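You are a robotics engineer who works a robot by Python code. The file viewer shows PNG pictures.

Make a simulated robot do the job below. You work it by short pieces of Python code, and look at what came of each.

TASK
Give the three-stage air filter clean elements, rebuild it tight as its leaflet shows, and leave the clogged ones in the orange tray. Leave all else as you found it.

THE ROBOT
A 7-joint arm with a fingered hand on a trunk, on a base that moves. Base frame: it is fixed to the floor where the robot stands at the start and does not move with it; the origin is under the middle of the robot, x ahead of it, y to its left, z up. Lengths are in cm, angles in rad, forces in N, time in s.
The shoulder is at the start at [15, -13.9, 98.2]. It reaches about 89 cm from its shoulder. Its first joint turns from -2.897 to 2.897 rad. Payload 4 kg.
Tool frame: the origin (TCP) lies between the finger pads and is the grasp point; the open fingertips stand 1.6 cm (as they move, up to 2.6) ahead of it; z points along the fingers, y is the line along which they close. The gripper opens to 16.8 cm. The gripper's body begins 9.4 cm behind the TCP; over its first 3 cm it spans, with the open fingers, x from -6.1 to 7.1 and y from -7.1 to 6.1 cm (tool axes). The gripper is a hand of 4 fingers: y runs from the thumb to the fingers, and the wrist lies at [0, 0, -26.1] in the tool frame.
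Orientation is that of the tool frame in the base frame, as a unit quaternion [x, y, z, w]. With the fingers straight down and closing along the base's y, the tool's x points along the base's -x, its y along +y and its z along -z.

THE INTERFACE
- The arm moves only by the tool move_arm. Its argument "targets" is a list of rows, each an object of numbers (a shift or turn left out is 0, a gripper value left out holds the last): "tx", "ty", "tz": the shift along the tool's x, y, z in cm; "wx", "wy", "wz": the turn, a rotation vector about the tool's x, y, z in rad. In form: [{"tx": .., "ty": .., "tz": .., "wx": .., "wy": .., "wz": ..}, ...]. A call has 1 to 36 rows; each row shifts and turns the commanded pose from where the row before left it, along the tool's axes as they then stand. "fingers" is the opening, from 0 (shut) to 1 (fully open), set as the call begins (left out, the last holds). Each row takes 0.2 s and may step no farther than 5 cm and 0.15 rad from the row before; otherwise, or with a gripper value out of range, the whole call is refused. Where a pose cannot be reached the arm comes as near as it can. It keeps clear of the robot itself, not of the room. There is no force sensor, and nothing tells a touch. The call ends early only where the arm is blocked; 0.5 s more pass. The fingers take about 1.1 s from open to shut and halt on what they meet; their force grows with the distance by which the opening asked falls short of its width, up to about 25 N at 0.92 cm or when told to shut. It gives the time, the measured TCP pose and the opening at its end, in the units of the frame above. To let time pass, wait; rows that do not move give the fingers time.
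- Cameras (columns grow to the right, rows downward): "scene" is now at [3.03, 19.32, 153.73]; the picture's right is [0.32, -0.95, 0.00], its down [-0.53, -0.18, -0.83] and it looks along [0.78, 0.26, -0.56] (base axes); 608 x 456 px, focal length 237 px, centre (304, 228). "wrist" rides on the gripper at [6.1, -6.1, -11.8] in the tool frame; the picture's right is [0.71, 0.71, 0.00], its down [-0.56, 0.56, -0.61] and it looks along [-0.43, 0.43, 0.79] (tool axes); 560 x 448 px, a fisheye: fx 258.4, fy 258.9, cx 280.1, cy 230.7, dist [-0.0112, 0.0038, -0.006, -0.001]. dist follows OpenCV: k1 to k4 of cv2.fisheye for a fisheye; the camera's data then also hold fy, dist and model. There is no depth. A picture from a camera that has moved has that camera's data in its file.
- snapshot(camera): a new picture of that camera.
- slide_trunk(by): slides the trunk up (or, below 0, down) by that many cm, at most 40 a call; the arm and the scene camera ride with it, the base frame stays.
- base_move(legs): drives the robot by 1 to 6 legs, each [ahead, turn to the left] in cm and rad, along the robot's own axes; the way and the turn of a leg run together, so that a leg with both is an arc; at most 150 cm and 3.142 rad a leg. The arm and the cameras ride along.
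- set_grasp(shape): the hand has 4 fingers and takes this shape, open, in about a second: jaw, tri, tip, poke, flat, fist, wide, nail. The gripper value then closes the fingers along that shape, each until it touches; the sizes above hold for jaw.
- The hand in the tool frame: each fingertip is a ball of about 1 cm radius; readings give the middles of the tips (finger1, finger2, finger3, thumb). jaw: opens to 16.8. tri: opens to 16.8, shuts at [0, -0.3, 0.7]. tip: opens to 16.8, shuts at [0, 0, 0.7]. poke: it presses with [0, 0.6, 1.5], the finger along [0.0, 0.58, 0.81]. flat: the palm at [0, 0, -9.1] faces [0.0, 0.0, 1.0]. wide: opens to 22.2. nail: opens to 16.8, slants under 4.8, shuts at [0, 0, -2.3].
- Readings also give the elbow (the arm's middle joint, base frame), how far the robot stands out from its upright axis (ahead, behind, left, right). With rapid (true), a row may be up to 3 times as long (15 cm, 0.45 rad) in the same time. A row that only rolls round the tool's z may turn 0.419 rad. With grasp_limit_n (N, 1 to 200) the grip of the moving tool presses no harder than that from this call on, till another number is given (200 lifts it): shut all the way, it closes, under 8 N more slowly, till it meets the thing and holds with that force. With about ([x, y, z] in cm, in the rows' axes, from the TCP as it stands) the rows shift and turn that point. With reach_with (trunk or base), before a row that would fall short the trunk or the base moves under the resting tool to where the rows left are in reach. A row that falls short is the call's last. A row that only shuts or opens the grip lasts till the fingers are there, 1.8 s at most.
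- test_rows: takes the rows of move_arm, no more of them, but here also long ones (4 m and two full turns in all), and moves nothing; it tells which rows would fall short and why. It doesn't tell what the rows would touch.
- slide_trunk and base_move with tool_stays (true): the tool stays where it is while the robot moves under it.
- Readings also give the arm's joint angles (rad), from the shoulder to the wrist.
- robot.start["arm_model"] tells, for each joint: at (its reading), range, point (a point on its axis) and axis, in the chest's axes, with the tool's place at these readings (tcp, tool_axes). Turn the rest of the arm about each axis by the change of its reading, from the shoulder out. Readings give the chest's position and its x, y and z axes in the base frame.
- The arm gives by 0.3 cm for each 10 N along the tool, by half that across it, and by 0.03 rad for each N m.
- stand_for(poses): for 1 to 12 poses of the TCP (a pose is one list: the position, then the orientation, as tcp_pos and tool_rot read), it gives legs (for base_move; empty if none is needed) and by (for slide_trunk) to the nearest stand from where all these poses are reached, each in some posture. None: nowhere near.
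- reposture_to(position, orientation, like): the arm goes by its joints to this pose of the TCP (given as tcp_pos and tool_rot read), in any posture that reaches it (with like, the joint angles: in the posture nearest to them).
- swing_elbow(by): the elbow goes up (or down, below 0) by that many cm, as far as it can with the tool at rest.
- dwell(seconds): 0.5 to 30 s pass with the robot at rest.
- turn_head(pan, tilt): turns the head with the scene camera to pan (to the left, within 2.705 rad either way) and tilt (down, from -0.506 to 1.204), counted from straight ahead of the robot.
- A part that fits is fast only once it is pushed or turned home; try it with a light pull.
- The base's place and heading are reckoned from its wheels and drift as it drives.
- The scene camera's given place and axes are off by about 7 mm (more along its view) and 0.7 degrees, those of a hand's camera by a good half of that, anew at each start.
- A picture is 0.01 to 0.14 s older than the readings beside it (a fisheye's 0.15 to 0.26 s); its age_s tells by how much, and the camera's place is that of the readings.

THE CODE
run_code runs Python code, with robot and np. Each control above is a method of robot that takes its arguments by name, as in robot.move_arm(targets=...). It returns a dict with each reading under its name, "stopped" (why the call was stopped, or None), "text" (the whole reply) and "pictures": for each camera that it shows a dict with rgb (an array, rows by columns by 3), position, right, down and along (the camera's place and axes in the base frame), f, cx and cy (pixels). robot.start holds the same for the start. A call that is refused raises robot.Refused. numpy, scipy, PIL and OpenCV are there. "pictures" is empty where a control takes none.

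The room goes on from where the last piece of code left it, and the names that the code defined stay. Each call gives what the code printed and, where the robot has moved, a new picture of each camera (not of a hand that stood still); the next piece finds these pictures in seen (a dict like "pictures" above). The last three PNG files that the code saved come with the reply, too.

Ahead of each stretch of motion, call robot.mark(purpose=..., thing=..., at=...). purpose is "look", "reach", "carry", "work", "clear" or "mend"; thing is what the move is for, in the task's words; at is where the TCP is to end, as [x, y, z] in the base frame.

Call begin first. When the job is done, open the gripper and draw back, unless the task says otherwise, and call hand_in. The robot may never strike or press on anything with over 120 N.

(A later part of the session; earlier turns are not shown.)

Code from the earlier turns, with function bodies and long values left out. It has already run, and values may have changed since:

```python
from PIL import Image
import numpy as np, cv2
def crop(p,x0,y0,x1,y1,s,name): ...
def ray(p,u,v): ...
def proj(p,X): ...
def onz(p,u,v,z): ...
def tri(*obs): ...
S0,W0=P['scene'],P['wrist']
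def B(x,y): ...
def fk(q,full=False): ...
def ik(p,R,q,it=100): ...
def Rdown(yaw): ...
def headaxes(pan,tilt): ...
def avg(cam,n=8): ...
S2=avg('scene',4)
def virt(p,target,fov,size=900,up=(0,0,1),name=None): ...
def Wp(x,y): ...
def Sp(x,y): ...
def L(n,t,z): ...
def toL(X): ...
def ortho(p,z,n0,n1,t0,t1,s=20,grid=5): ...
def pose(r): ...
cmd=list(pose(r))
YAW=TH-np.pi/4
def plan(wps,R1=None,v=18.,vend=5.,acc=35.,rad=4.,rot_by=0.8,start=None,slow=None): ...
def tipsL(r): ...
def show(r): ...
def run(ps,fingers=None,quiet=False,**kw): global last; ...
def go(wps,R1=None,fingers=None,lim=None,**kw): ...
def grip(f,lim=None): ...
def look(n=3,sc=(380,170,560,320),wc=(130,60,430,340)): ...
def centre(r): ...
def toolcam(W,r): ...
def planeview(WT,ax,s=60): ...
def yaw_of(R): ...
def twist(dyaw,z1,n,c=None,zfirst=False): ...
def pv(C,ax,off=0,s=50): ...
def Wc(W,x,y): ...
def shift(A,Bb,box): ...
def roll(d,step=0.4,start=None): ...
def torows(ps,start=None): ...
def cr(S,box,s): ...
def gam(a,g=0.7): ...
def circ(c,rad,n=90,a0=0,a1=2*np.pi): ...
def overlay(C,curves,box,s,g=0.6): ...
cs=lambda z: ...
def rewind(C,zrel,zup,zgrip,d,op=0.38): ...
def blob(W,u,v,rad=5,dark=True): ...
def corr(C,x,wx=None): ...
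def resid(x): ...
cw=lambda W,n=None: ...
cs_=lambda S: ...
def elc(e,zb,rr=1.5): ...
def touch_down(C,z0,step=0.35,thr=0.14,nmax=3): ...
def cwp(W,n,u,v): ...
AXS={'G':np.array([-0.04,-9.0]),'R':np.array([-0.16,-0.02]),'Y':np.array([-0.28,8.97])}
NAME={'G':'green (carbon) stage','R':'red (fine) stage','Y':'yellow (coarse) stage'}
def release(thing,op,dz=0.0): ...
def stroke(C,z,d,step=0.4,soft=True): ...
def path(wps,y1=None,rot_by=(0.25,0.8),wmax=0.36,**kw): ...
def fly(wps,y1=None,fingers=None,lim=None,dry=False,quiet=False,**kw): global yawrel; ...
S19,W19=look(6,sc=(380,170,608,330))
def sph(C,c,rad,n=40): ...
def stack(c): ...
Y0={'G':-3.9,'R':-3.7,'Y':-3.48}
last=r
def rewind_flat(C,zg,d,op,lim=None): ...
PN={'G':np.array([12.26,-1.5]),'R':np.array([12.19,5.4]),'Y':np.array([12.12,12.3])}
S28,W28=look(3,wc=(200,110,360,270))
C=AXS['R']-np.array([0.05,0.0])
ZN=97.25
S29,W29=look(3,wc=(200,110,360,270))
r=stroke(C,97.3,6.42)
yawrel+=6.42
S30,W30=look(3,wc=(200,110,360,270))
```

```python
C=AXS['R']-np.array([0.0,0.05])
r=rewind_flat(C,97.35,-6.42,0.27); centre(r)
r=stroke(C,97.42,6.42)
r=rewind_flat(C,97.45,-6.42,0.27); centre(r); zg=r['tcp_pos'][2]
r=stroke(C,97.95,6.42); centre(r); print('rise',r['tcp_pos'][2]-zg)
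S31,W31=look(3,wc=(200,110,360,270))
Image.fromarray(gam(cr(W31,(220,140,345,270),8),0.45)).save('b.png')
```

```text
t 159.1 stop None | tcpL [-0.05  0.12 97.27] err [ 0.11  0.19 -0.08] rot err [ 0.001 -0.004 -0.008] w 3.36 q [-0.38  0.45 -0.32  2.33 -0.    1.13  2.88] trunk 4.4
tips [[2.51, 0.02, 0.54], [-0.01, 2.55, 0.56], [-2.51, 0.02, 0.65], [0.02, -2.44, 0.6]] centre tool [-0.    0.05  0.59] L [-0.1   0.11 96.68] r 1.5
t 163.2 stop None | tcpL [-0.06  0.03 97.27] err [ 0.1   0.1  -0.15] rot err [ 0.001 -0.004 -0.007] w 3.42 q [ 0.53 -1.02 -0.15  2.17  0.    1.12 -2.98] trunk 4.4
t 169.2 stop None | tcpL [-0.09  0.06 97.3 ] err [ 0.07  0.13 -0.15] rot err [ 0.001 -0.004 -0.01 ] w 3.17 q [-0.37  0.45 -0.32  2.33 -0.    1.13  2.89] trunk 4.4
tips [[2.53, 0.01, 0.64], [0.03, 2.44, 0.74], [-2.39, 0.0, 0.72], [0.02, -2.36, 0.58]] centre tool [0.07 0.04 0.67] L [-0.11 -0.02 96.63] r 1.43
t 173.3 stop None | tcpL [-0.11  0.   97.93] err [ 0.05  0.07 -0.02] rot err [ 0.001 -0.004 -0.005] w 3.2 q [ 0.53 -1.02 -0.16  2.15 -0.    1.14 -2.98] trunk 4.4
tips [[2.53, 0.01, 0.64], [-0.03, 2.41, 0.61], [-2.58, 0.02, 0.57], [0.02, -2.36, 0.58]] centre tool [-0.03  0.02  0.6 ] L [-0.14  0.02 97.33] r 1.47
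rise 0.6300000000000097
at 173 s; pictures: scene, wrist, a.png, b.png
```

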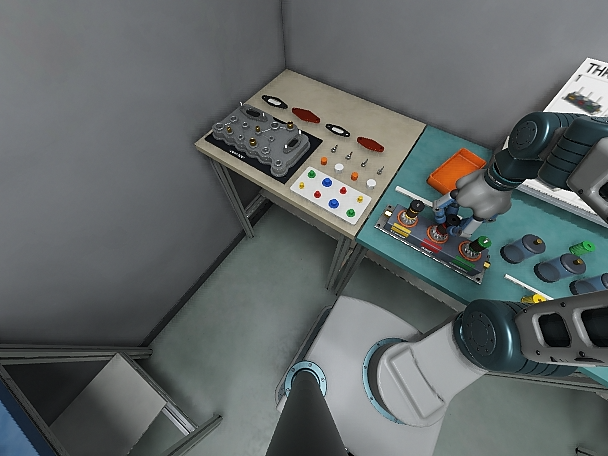

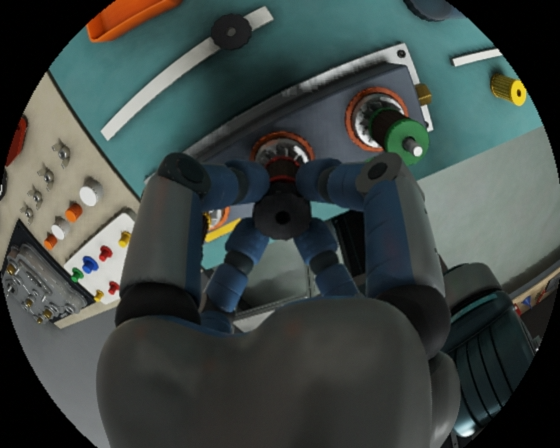

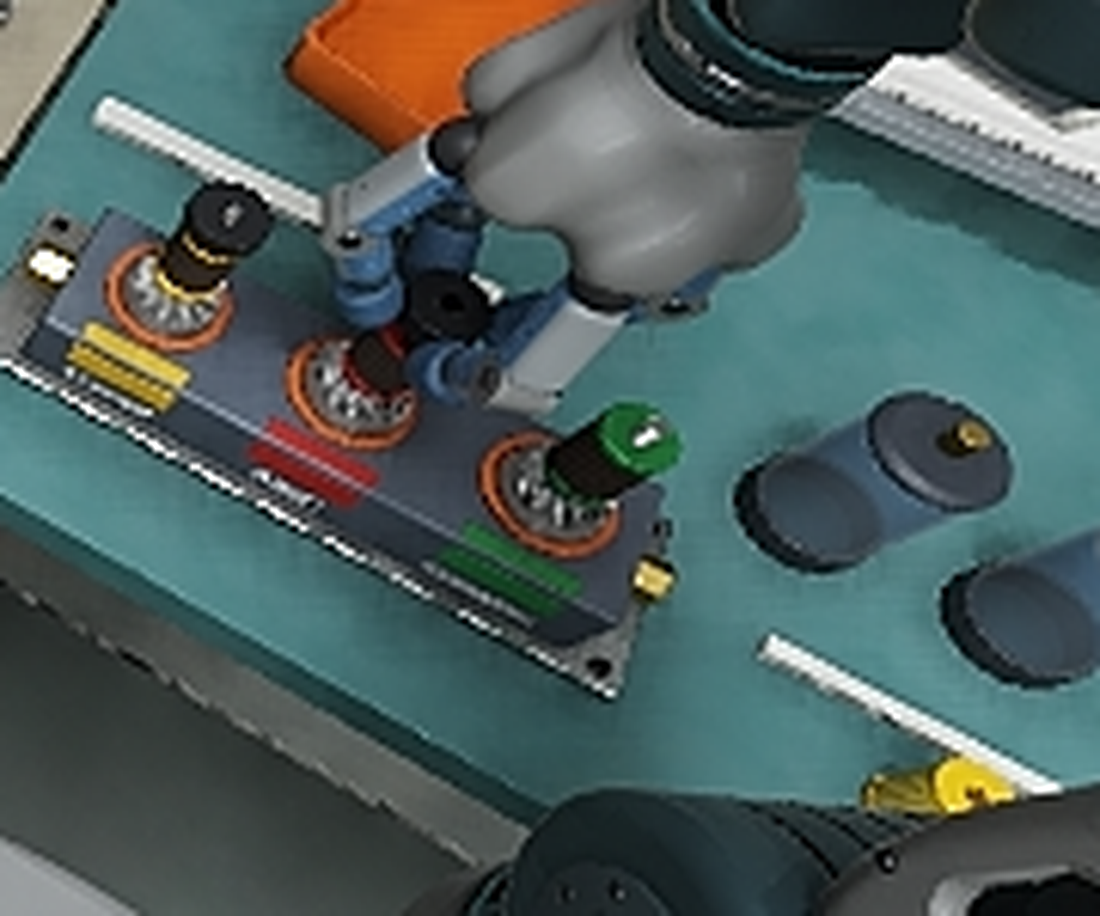

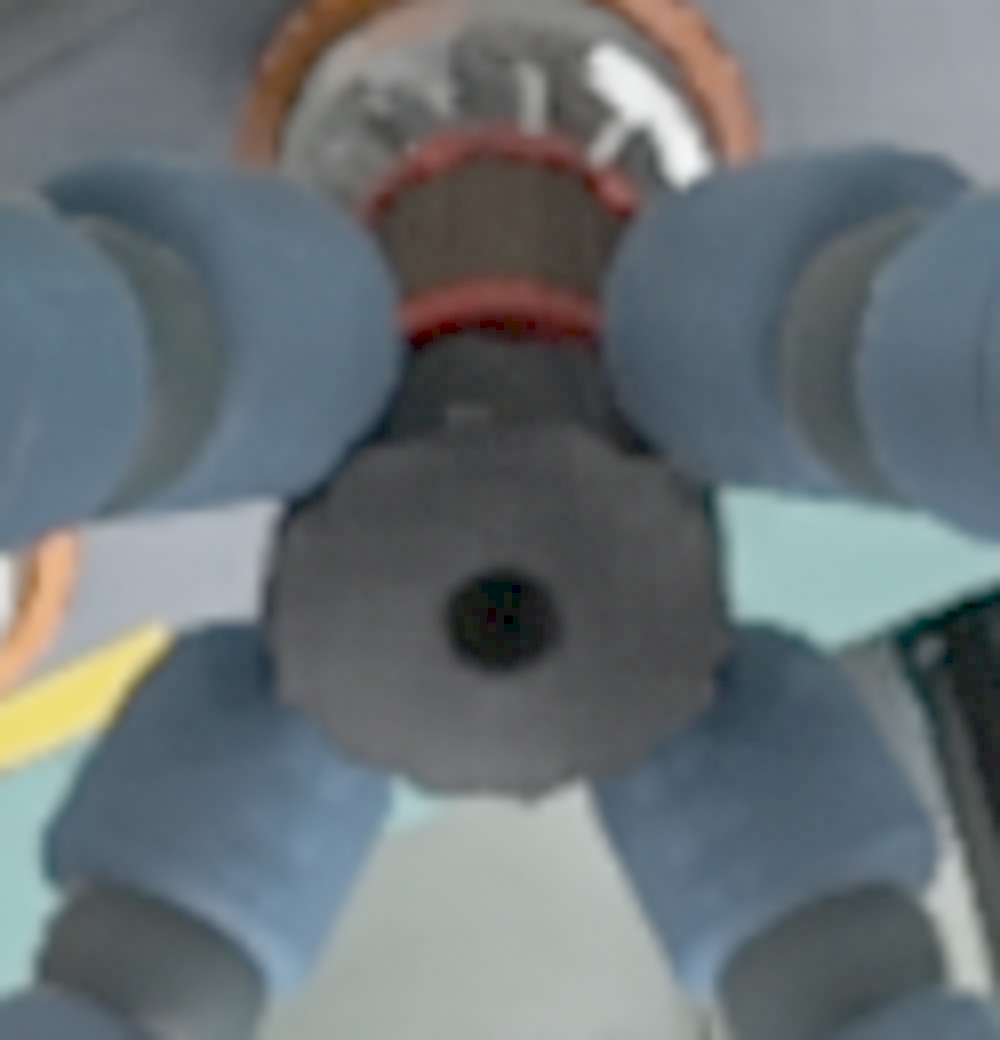

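```python
NUT={'G':np.array([12.3,-1.55])}
robot.mark(purpose='carry',thing='black nut of the '+NAME['R'],at=L(*PN['R'],86.8).tolist())
r=fly([L(*C,101.5),L(*(PN['R']-[0.05,0]),100),L(*(PN['R']-[0.05,0]),86.7)],-np.pi/2,v=18,rad=[1.5,5],rot_by=(0.13,0.74),slow=(1,1.0,3.5),vend=3,wmax=0.42)
c=centre(r); p,R=pose(r); NUT['R']=toL(p+R@c)[:2]
assert abs(NUT['R'][0]-PN['R'][0])<0.3 and p[2]<87.1
release('black nut of the '+NAME['R'],0.28,0.2)
C=AXS['Y']-np.array([0.0,0.05])
robot.mark(purpose='reach',thing='black nut of the '+NAME['Y'],at=L(*C,ZN).tolist())
r=fly([L(*PN['R'],101.5),L(*C,101.5),L(*C,97.3)],Y0['Y'],v=20,rad=[5,3],rot_by=(0.25,0.85),vend=4,slow=(0.8,1.5,5))
robot.mark(purpose='work',thing='black nut of the '+NAME['Y'],at=L(*C,98.0).tolist())
r=grip(0.0,9); centre(r)
S32,W32=look(3,wc=(200,110,360,270))
Image.fromarray(gam(cr(W32,(100,0,440,280),4),0.55)).save('b.png')
```

```text
t 177.9 stop None | tcpL [12.17  5.48 86.86] err [0.03 0.08 0.16] rot err [ 0.003 -0.004 -0.011] w 3.09 q [-0.12 -0.09  0.32  2.02 -0.    0.8   1.04] trunk 4.4
tips [[2.53, 0.01, 0.64], [-0.03, 2.41, 0.61], [-2.58, 0.02, 0.57], [-0.06, -2.31, 0.67]] centre tool [-0.02  0.05  0.62] L [12.18  5.43 86.24] r 1.46
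t 181.4 stop None | tcpL [-0.19  9.13 97.21] err [ 0.09  0.21 -0.09] rot err [ 0.002 -0.004 -0.012] w 4.71 q [-0.53  0.33 -0.24  2.26 -0.    1.12  2.94] trunk 4.4
t 182.5 stop None | tcpL [-0.18  9.14 97.19] err [ 0.1   0.22 -0.11] rot err [ 0.002 -0.004 -0.01 ] w 3.09 q [-0.53  0.33 -0.24  2.27 -0.    1.12  2.94] trunk 4.4
tips [[2.49, -0.03, 0.68], [-0.09, 2.56, 0.67], [-2.4, -0.01, 0.71], [-0.02, -2.45, 0.73]] centre tool [0.04 0.06 0.7 ] L [-0.21  9.08 96.49] r 1.48
at 182 s; pictures: scene, wrist, a.png, b.png
```

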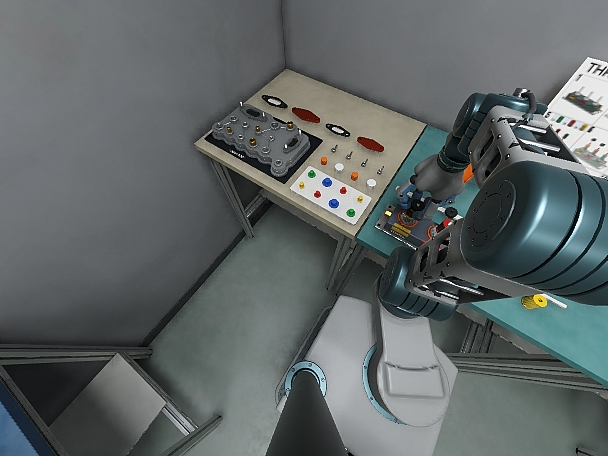

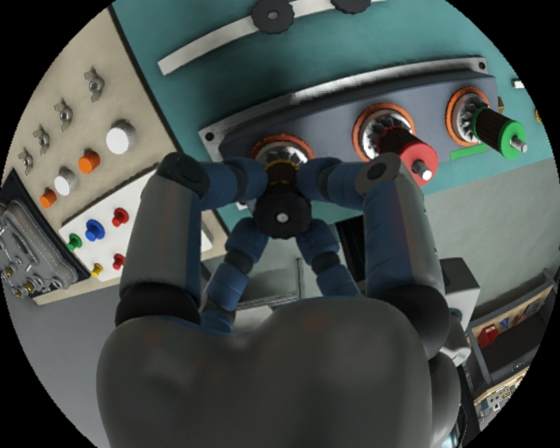

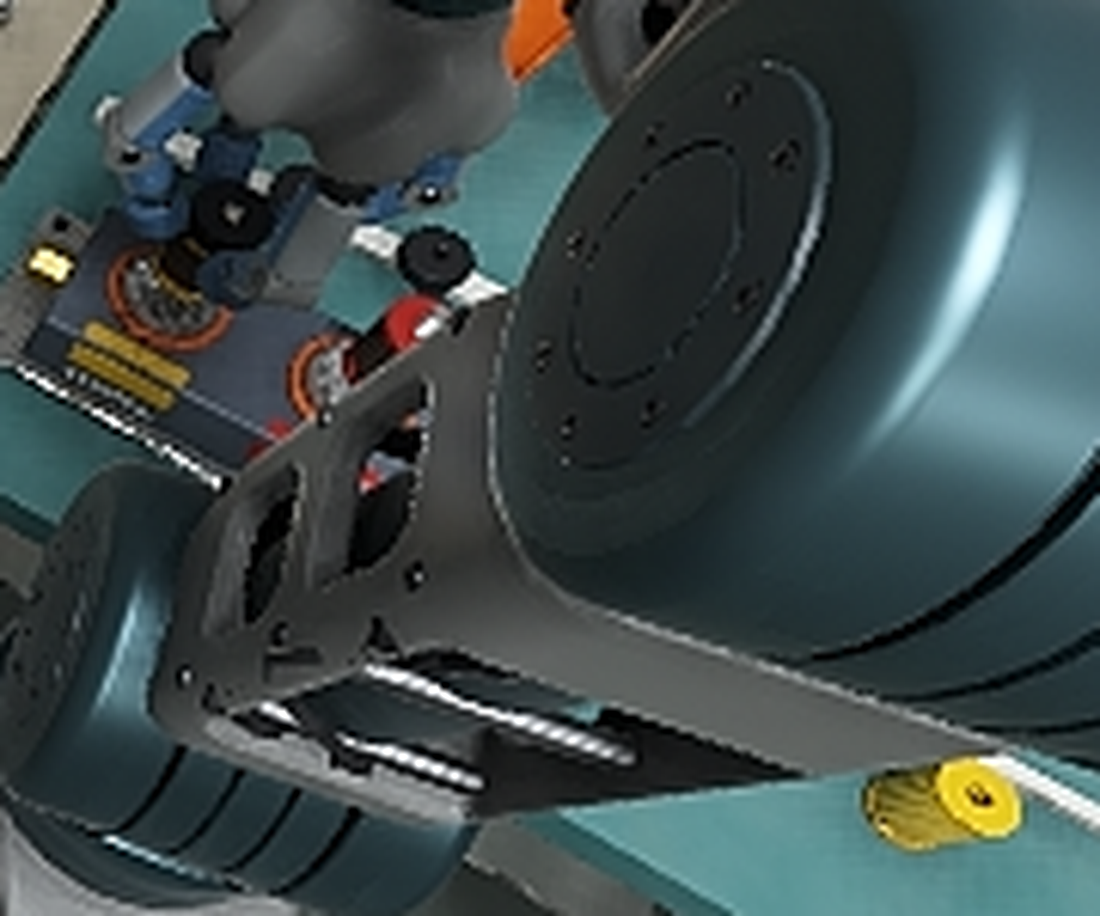

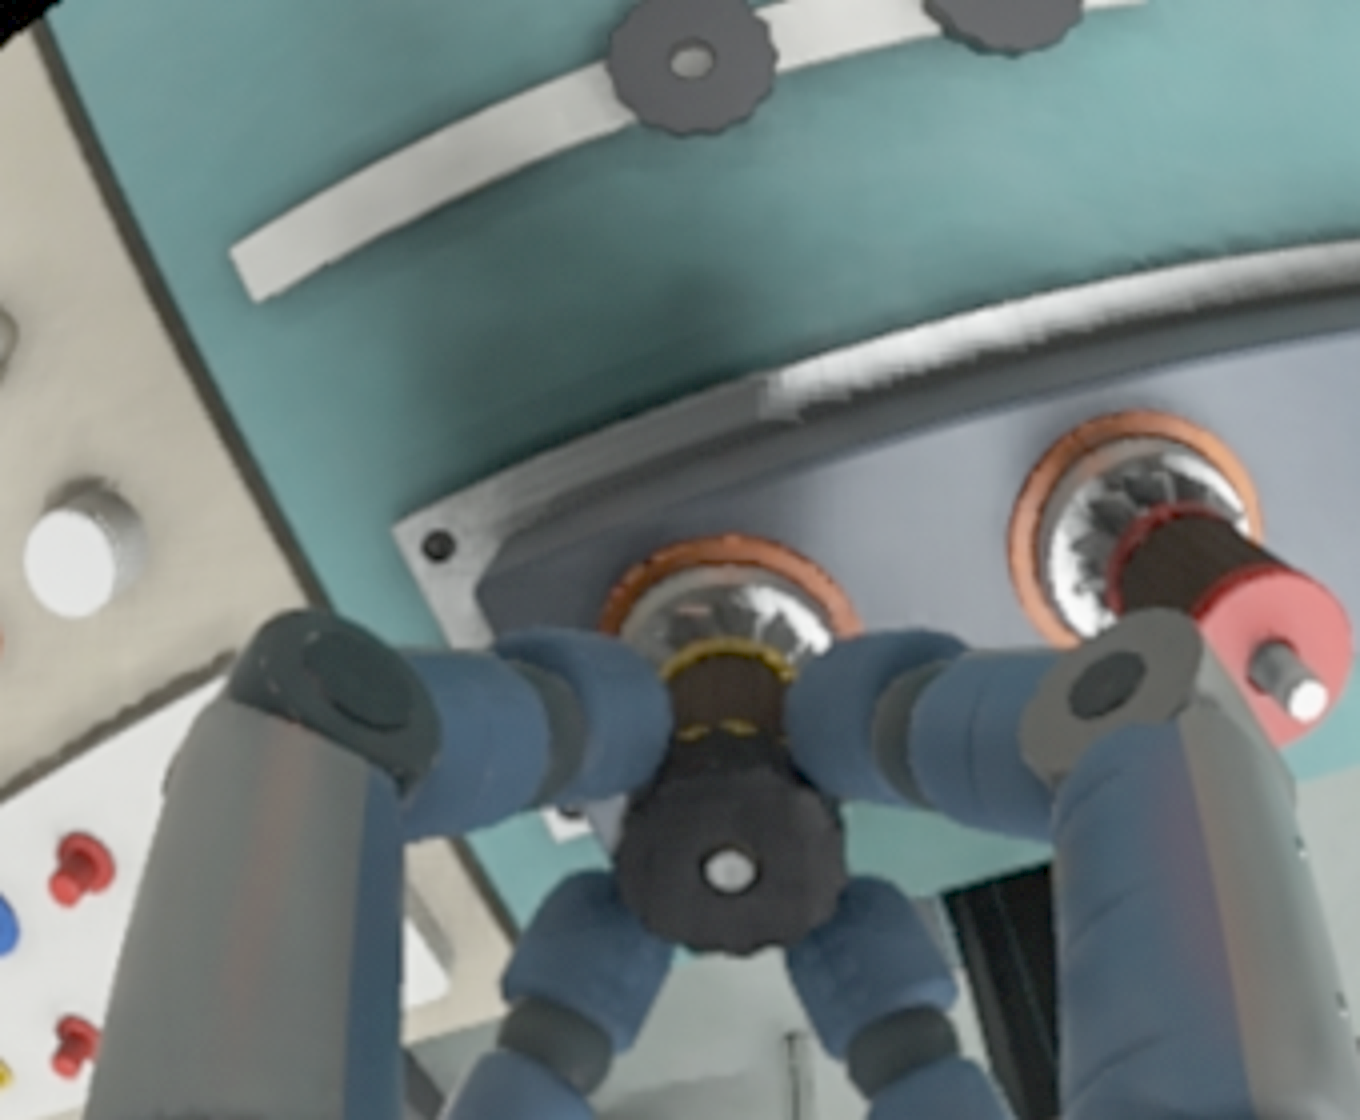

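```python
C=AXS['Y']-np.array([0.05,0.12])
r=stroke(C,97.38,6.42); yawrel+=6.42; centre(r)
r=rewind_flat(C,97.5,-6.42,0.27); centre(r)
r=stroke(C,97.55,6.42)
r=rewind_flat(C,97.62,-6.42,0.27); centre(r); zg=r['tcp_pos'][2]
r=stroke(C,98.1,6.42); centre(r); print('rise',r['tcp_pos'][2]-zg)
S33,W33=look(3,wc=(200,110,360,270))
Image.fromarray(gam(cr(W33,(220,140,345,270),8),0.45)).save('b.png')
```

```text
t 186.5 stop None | tcpL [-0.15  9.1  97.71] err [0.18 0.25 0.33] rot err [ 0.002 -0.004 -0.005] w 3.1 q [ 0.33 -1.03 -0.06  2.07  0.    1.13 -3.  ] trunk 4.4
tips [[2.16, 0.05, 0.35], [0.01, 2.21, 0.56], [-2.06, -0.03, 0.47], [0.0, -2.03, 0.43]] centre tool [0.05 0.09 0.45] L [-0.2   9.02 97.26] r 1.12
t 191.9 stop None | tcpL [-0.2   9.04 97.6 ] err [0.13 0.19 0.1 ] rot err [ 0.004 -0.001 -0.014] w 3.15 q [-0.51  0.29 -0.26  2.26 -0.    1.13  2.96] trunk 4.4
tips [[2.54, 0.03, 0.69], [0.0, 2.48, 0.51], [-2.53, 0.0, 0.71], [0.03, -2.49, 0.81]] centre tool [ 0.01 -0.    0.68] L [-0.19  9.04 96.92] r 1.51
t 196.0 stop None | tcpL [-0.23  8.96 97.48] err [ 0.1   0.11 -0.07] rot err [ 0.001 -0.008 -0.009] w 3.23 q [ 0.34 -1.04 -0.06  2.07  0.01  1.12 -3.  ] trunk 4.4
t 202.0 stop None | tcpL [-0.26  8.95 97.6 ] err [ 0.07  0.1  -0.02] rot err [-0.003 -0.003 -0.014] w 3.13 q [-0.54  0.33 -0.25  2.25  0.    1.14  2.94] trunk 4.4
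tips [[2.4, 0.0, 0.71], [-0.01, 2.59, 0.75], [-2.47, -0.08, 0.66], [-0.01, -2.5, 0.65]] centre tool [-0.04  0.05  0.69] L [-0.31  8.96 96.91] r 1.49
t 206.1 stop None | tcpL [-0.25  8.97 98.23] err [0.08 0.12 0.13] rot err [ 0.003 -0.005 -0.011] w 3.15 q [ 0.34 -1.03 -0.07  2.06 -0.    1.14 -2.99] trunk 4.4
tips [[2.37, 0.01, 0.54], [-0.11, 2.54, 0.62], [-2.44, -0.01, 0.7], [0.06, -2.38, 0.58]] centre tool [-0.04  0.08  0.61] L [-0.33  8.96 97.62] r 1.43
rise 0.6300000000000097
at 206 s; pictures: scene, wrist, a.png, b.png
```

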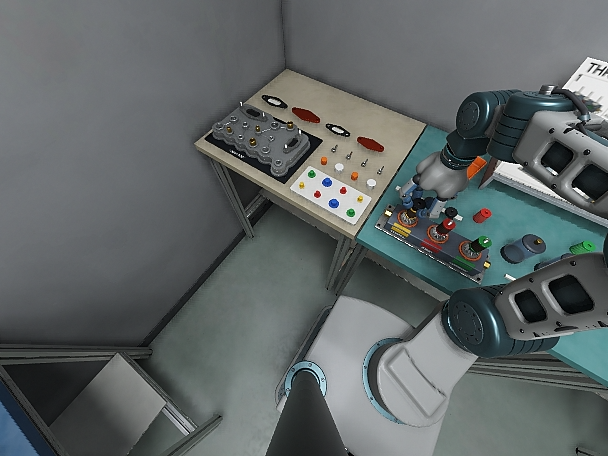

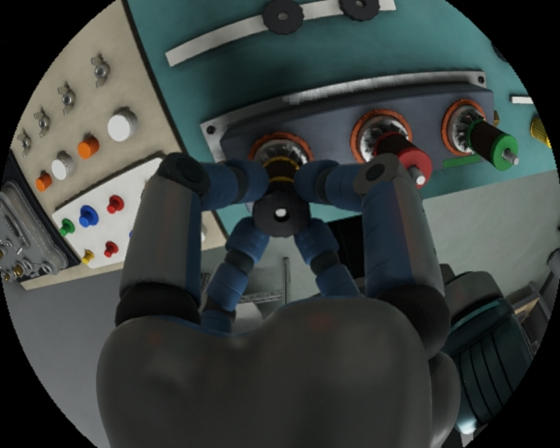

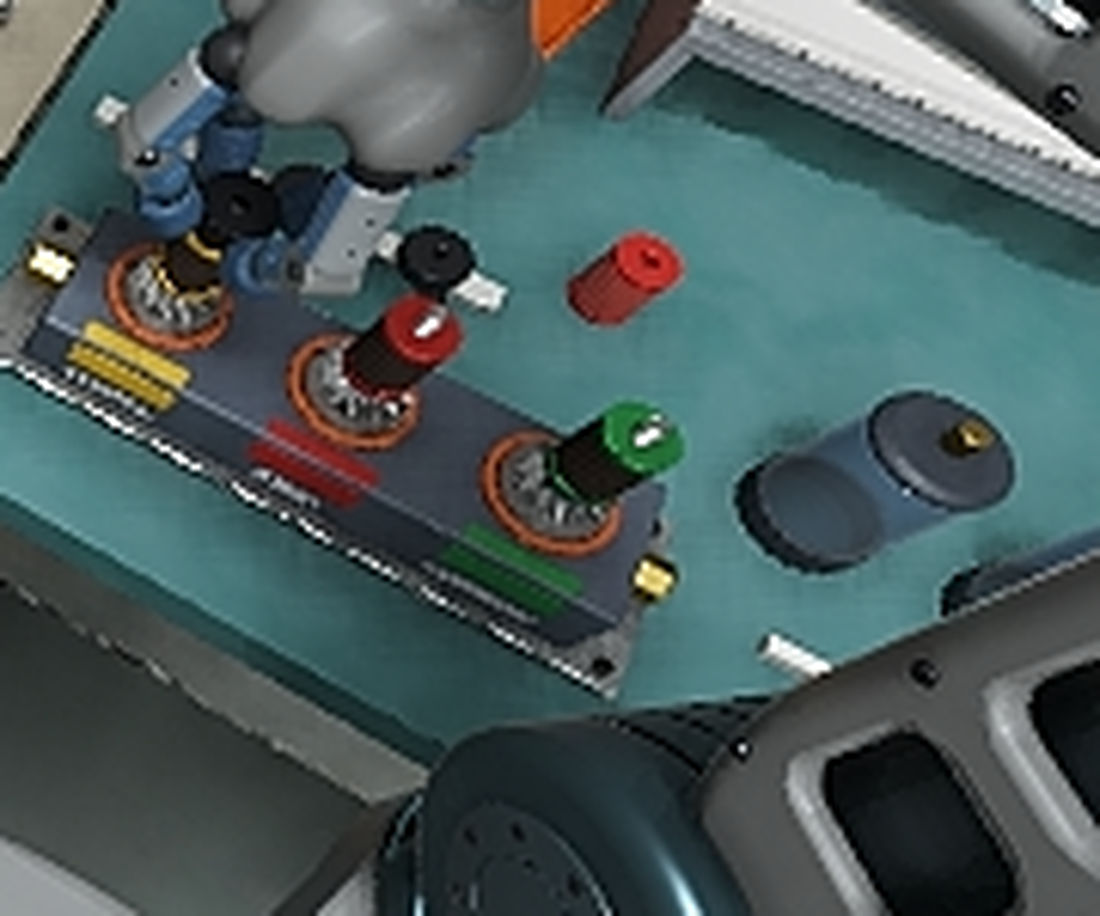

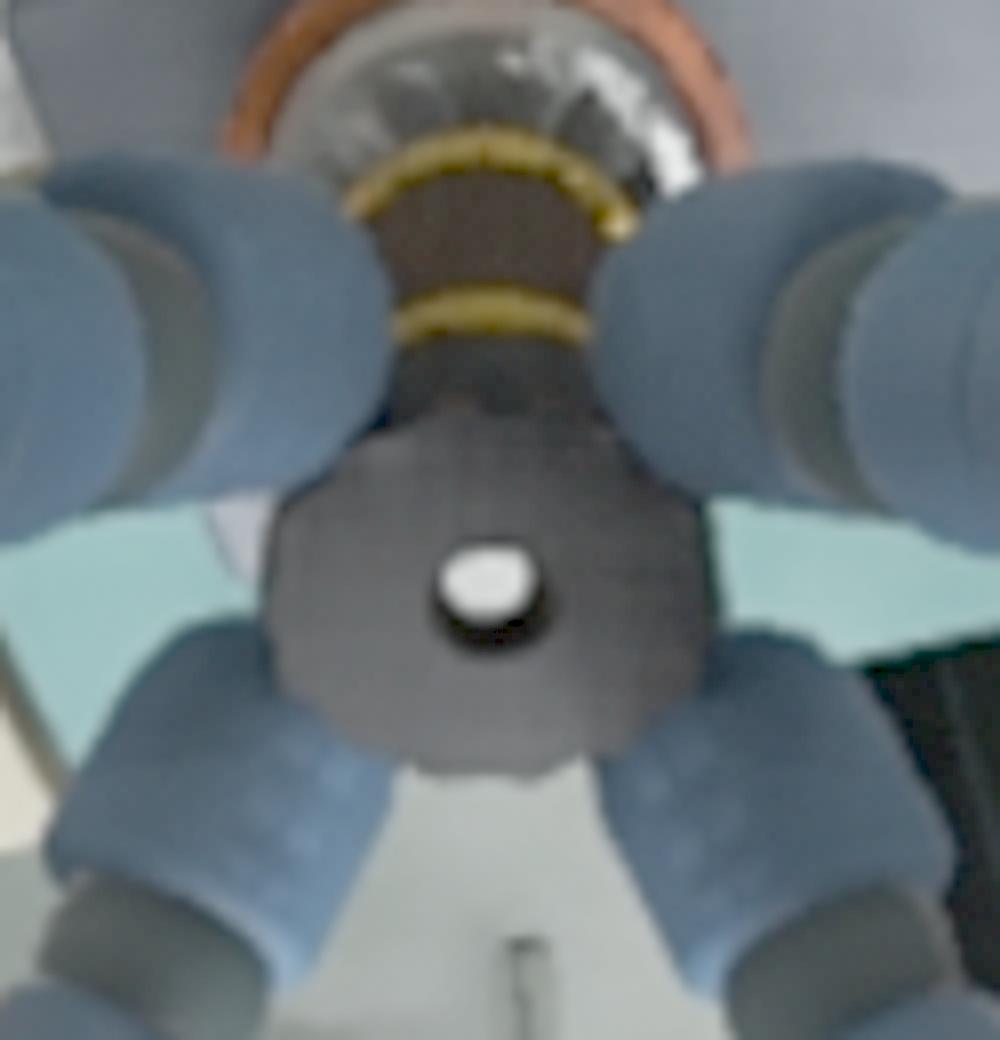

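```python
S33=avg('scene',12)
c=AXS['Y']
Image.fromarray(np.hstack([overlay(cs_(S),[circ(L(*c,96.45),1.75,30),circ(L(*c,97.35),1.75,30)],(396,185,446,230),14,0.5) for S in (S31,S33)])).save('a.png')
Image.fromarray(ortho(cs_(S33),88.2,10,45,-12,18,30,2)).save('b.png')
Image.fromarray(ortho(cw(W28),88.2,10,45,-12,18,30,2)).save('c.png')
```

```text
at 206 s; pictures: a.png, b.png, c.png
```

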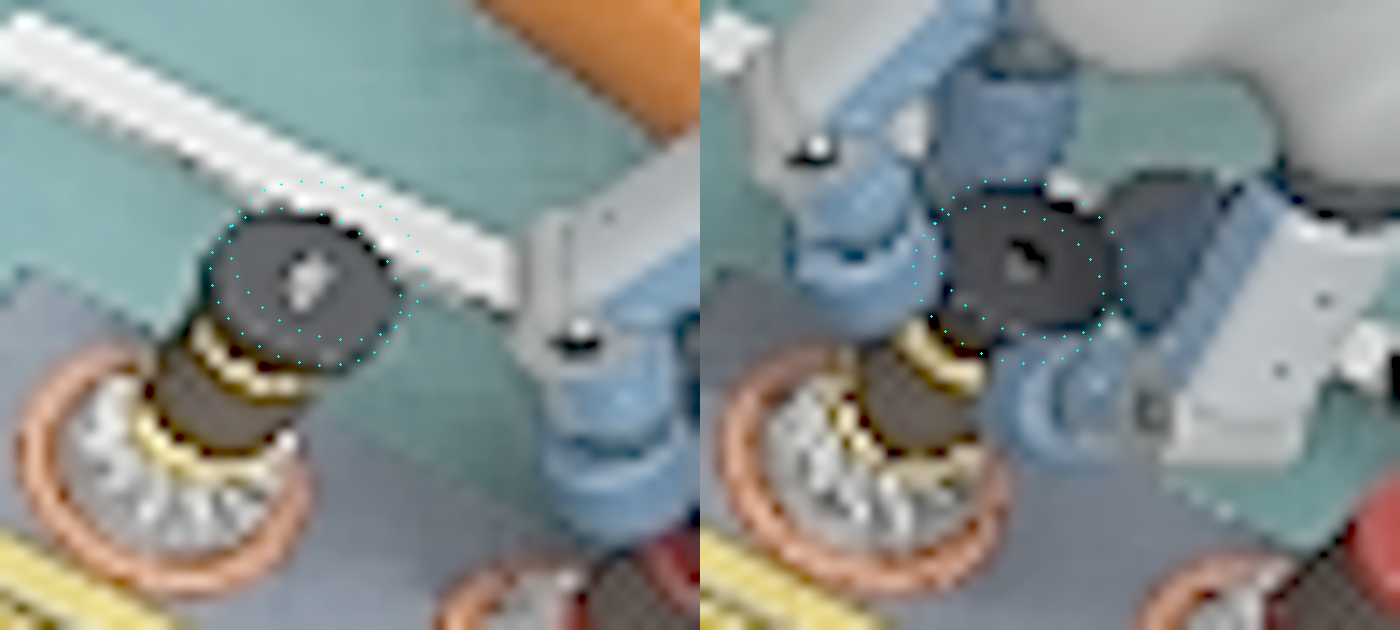

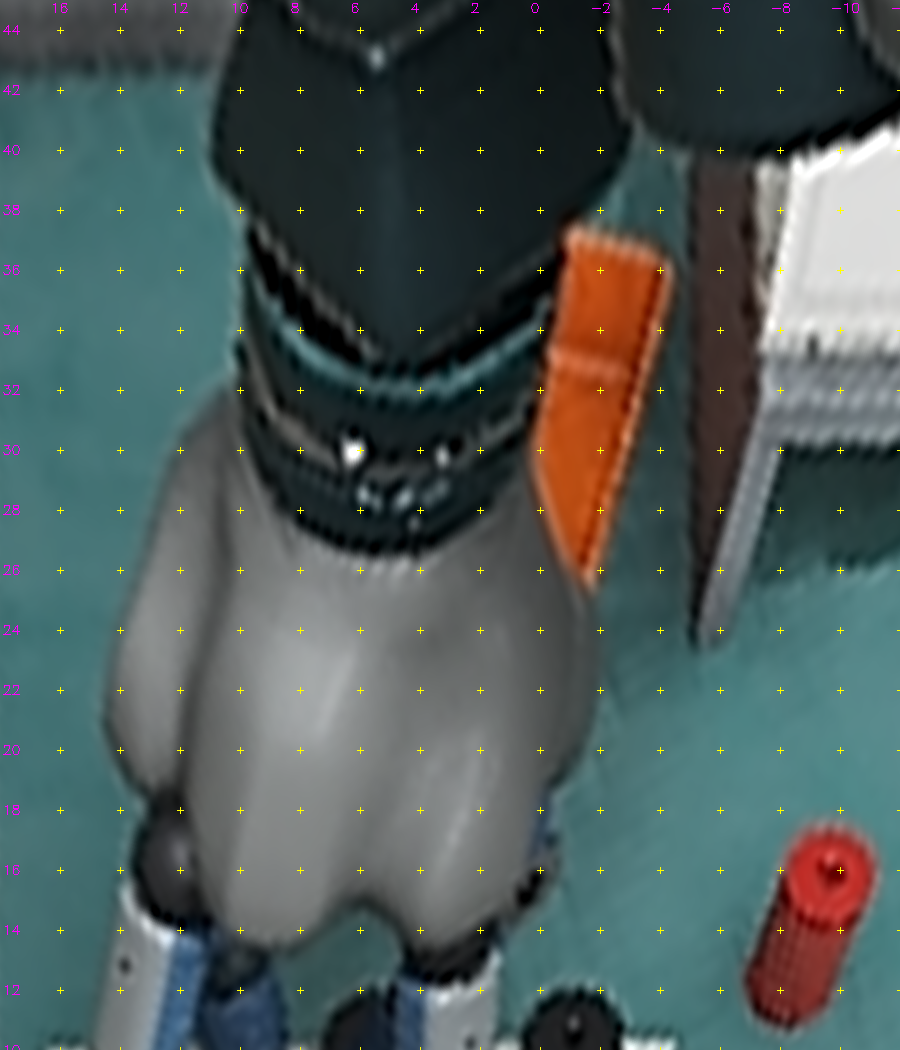

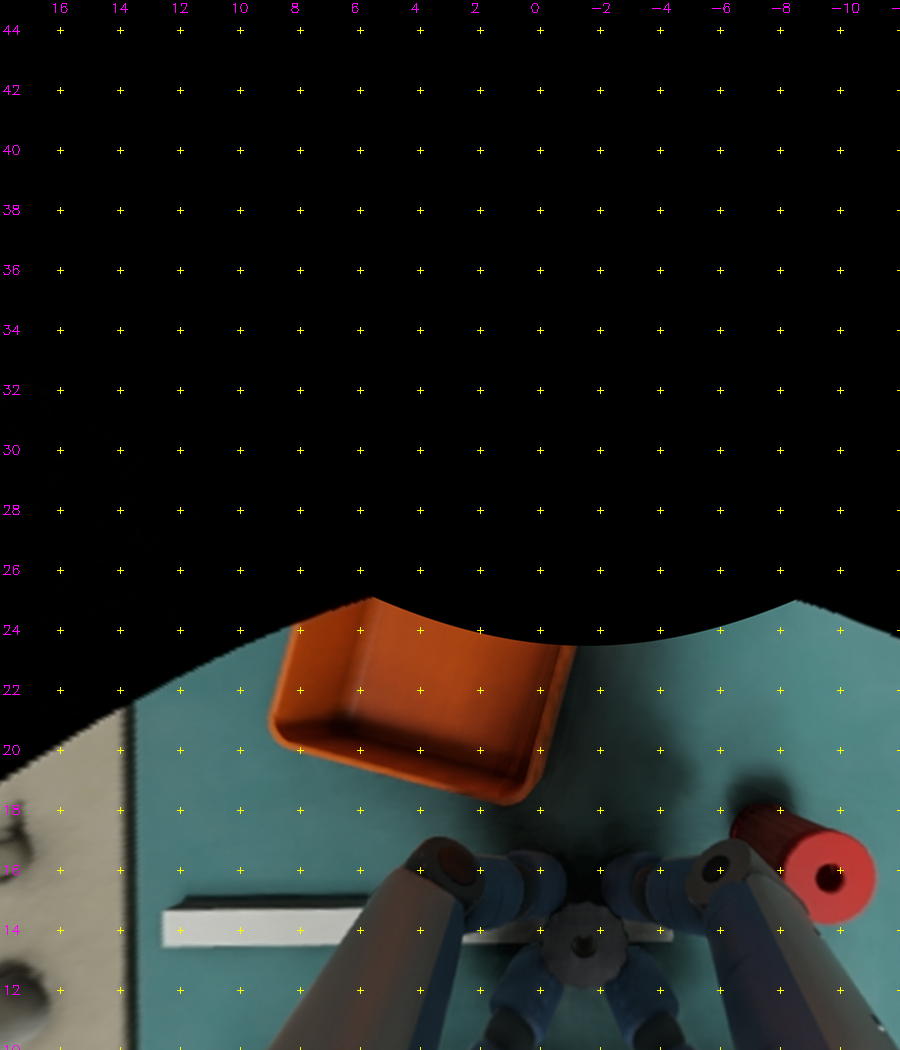

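```python
robot.mark(purpose='carry',thing='black nut of the '+NAME['Y'],at=L(*PN['Y'],86.8).tolist())
Pn=PN['Y']-[0.05,0.05]
r=fly([L(*C,101.7),L(*Pn,100),L(*Pn,86.7)],np.pi/2,v=18,rad=[1.5,5],rot_by=(0.13,0.68),slow=(1,1.0,3.5),vend=3,wmax=0.42)
c=centre(r); p,R=pose(r); NUT['Y']=toL(p+R@c)[:2]
S34,W34=look(3,wc=(200,110,360,270))
print('board BL',toL(tri((S0,344,240),(S2,494.4,172.4))[0]),'TL',toL(tri((S0,342,169),(S2,588,57))[0]))
Image.fromarray(ortho(cs_(S19),88.2,10,45,-12,18,30,2)).save('c.png')
```

```text
t 209.0 stop None | tcpL [12.31 12.17 86.97] err [ 0.24 -0.08  0.27] rot err [ 0.001 -0.004 -0.016] w 3.24 q [ 0.14 -0.64  0.45  1.81  0.    0.88 -1.81] trunk 4.4
tips [[2.37, 0.01, 0.54], [-0.11, 2.54, 0.62], [-2.48, -0.11, 0.68], [0.04, -2.43, 0.65]] centre tool [-0.06  0.06  0.62] L [12.31 12.25 86.35] r 1.46
board BL [ 53.87 -13.37  72.03] TL [ 15.34   0.69 128.25]
at 209 s; pictures: scene, wrist, a.png, b.png, c.png
```

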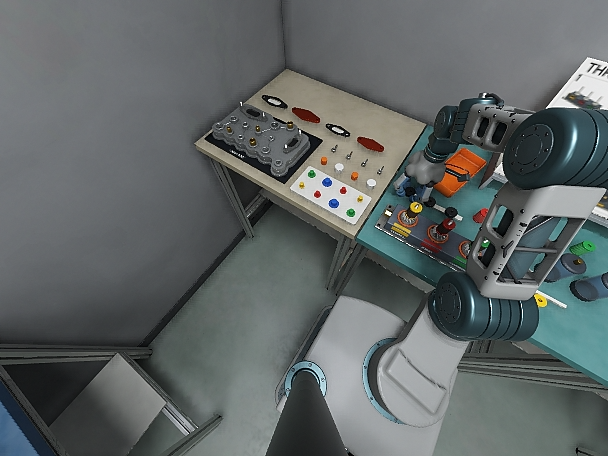

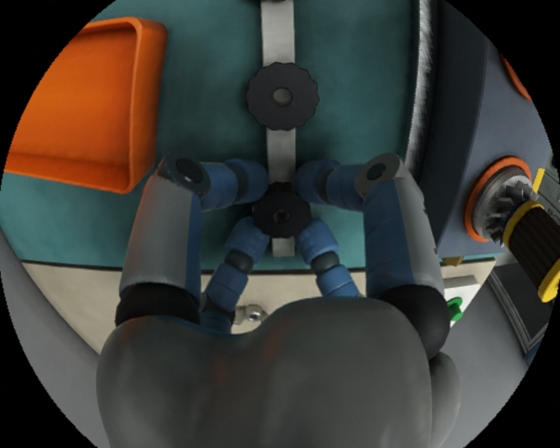

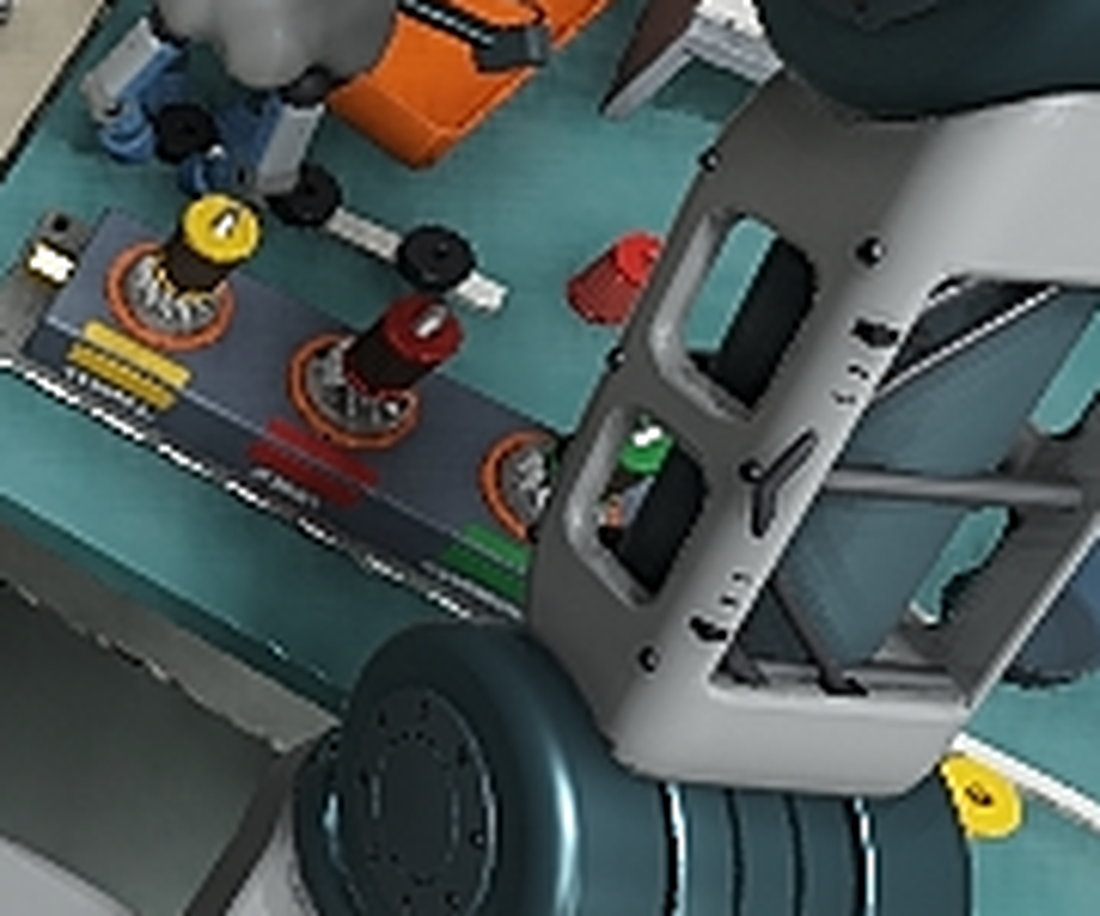

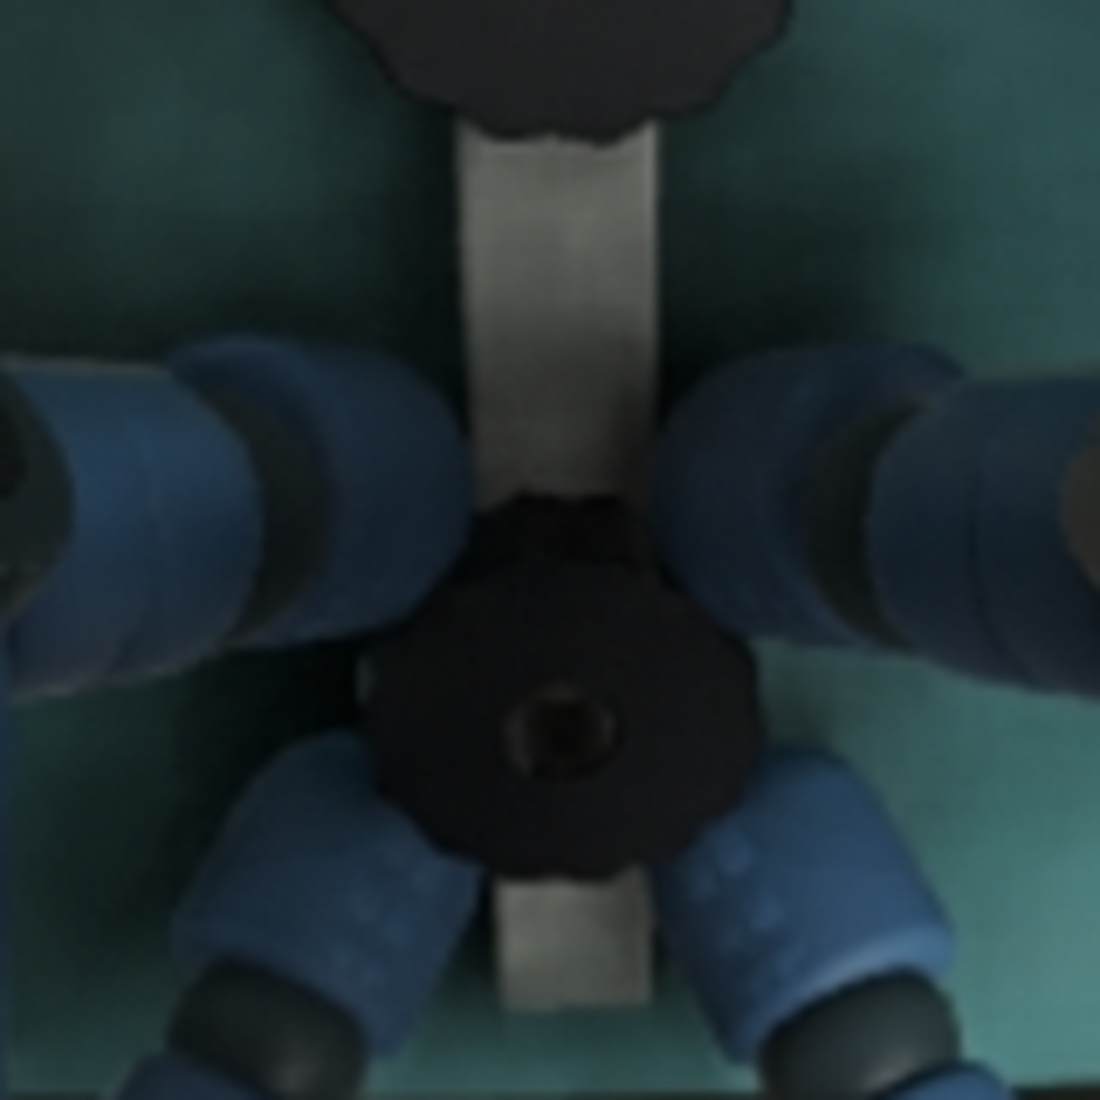

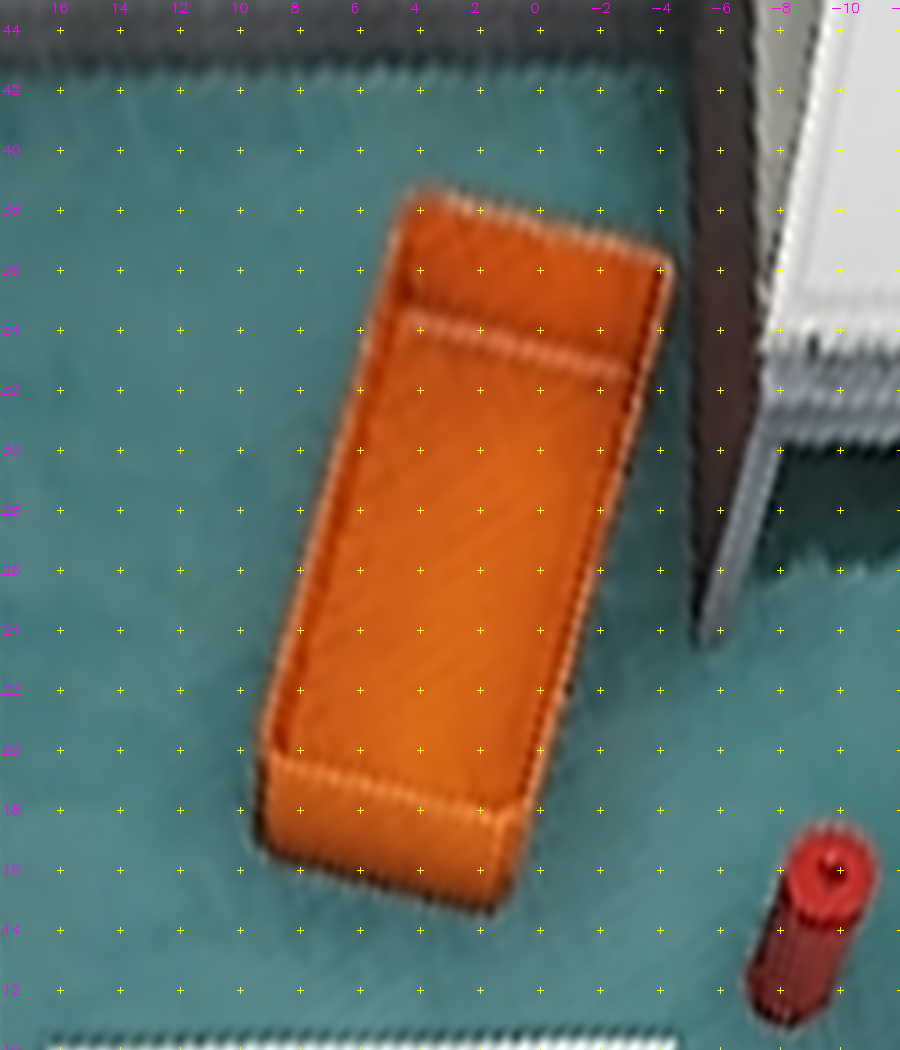

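```python
TR=lambda s: np.array([19.1,4.55])+s*np.array([0.972,-0.234])
YT=-0.24
for s in (12.2,13):
    ps=[(L(12,12,101),Rdown(YAW+0.7)),(L(0,9,102),Rdown(YAW+YT)),(L(20,4,99),Rdown(YAW+YT)),(L(*TR(s),96),Rdown(YAW+YT)),(L(*TR(s),89),Rdown(YAW+YT))]
    print(s,robot.test_rows(targets=torows(ps))['text'].split('\n')[0])
def resync(k=1.0,z=True):
    """take the measured pose as the commanded one (free air only)"""
    p,R=pose(last); d=p-cmd[0]
    if not z: d[2]=0
    cmd[0]=cmd[0]+k*d
release('black nut of the '+NAME['Y'],0.28,0.25)
C=AXS['Y']-np.array([0.08,0.05]); ZE=95.4
robot.mark(purpose='reach',thing='clogged yellow element',at=L(*C,ZE).tolist())
r=fly([L(*Pn,101.3),L(*C,101.3),L(*C,ZE)],YT,v=20,rad=[5,3],rot_by=(0.25,0.85),vend=4,slow=(0.8,1.5,5))
r=grip(0.0,9); centre(r)
S35,W35=look(3,wc=(200,110,360,270))
Image.fromarray(gam(cr(W35,(200,110,360,270),7),0.55)).save('b.png')
```

```text
12.2 every row is in reach
13 would fall short: row 4 (row 4: the arm can't take that pose from this posture; short by 0.7 cm and 0.0 rad; another posture of the arm reaches the last pose; with reach_with the robot looks for a place from which the rows are in reach)
t 212.5 stop None | tcpL [-0.2   9.11 95.36] err [ 0.16  0.19 -0.04] rot err [ 0.     0.    -0.017] w 4.78 q [-0.06 -0.46 -0.2   2.29  0.    1.04  0.02] trunk 4.4
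t 214.1 stop None | tcpL [-0.19  9.13 95.38] err [ 0.17  0.21 -0.02] rot err [ 0.    -0.003 -0.017] w 2.91 q [-0.06 -0.46 -0.2   2.29  0.    1.04  0.02] trunk 4.4
tips [[2.2, -0.05, 0.6], [-0.03, 2.2, 0.58], [-2.19, 0.0, 0.56], [-0.06, -2.31, 0.59]] centre tool [ 0.   -0.06  0.58] L [-0.24  9.11 94.8 ] r 1.23
at 214 s; pictures: scene, wrist, a.png, b.png
```

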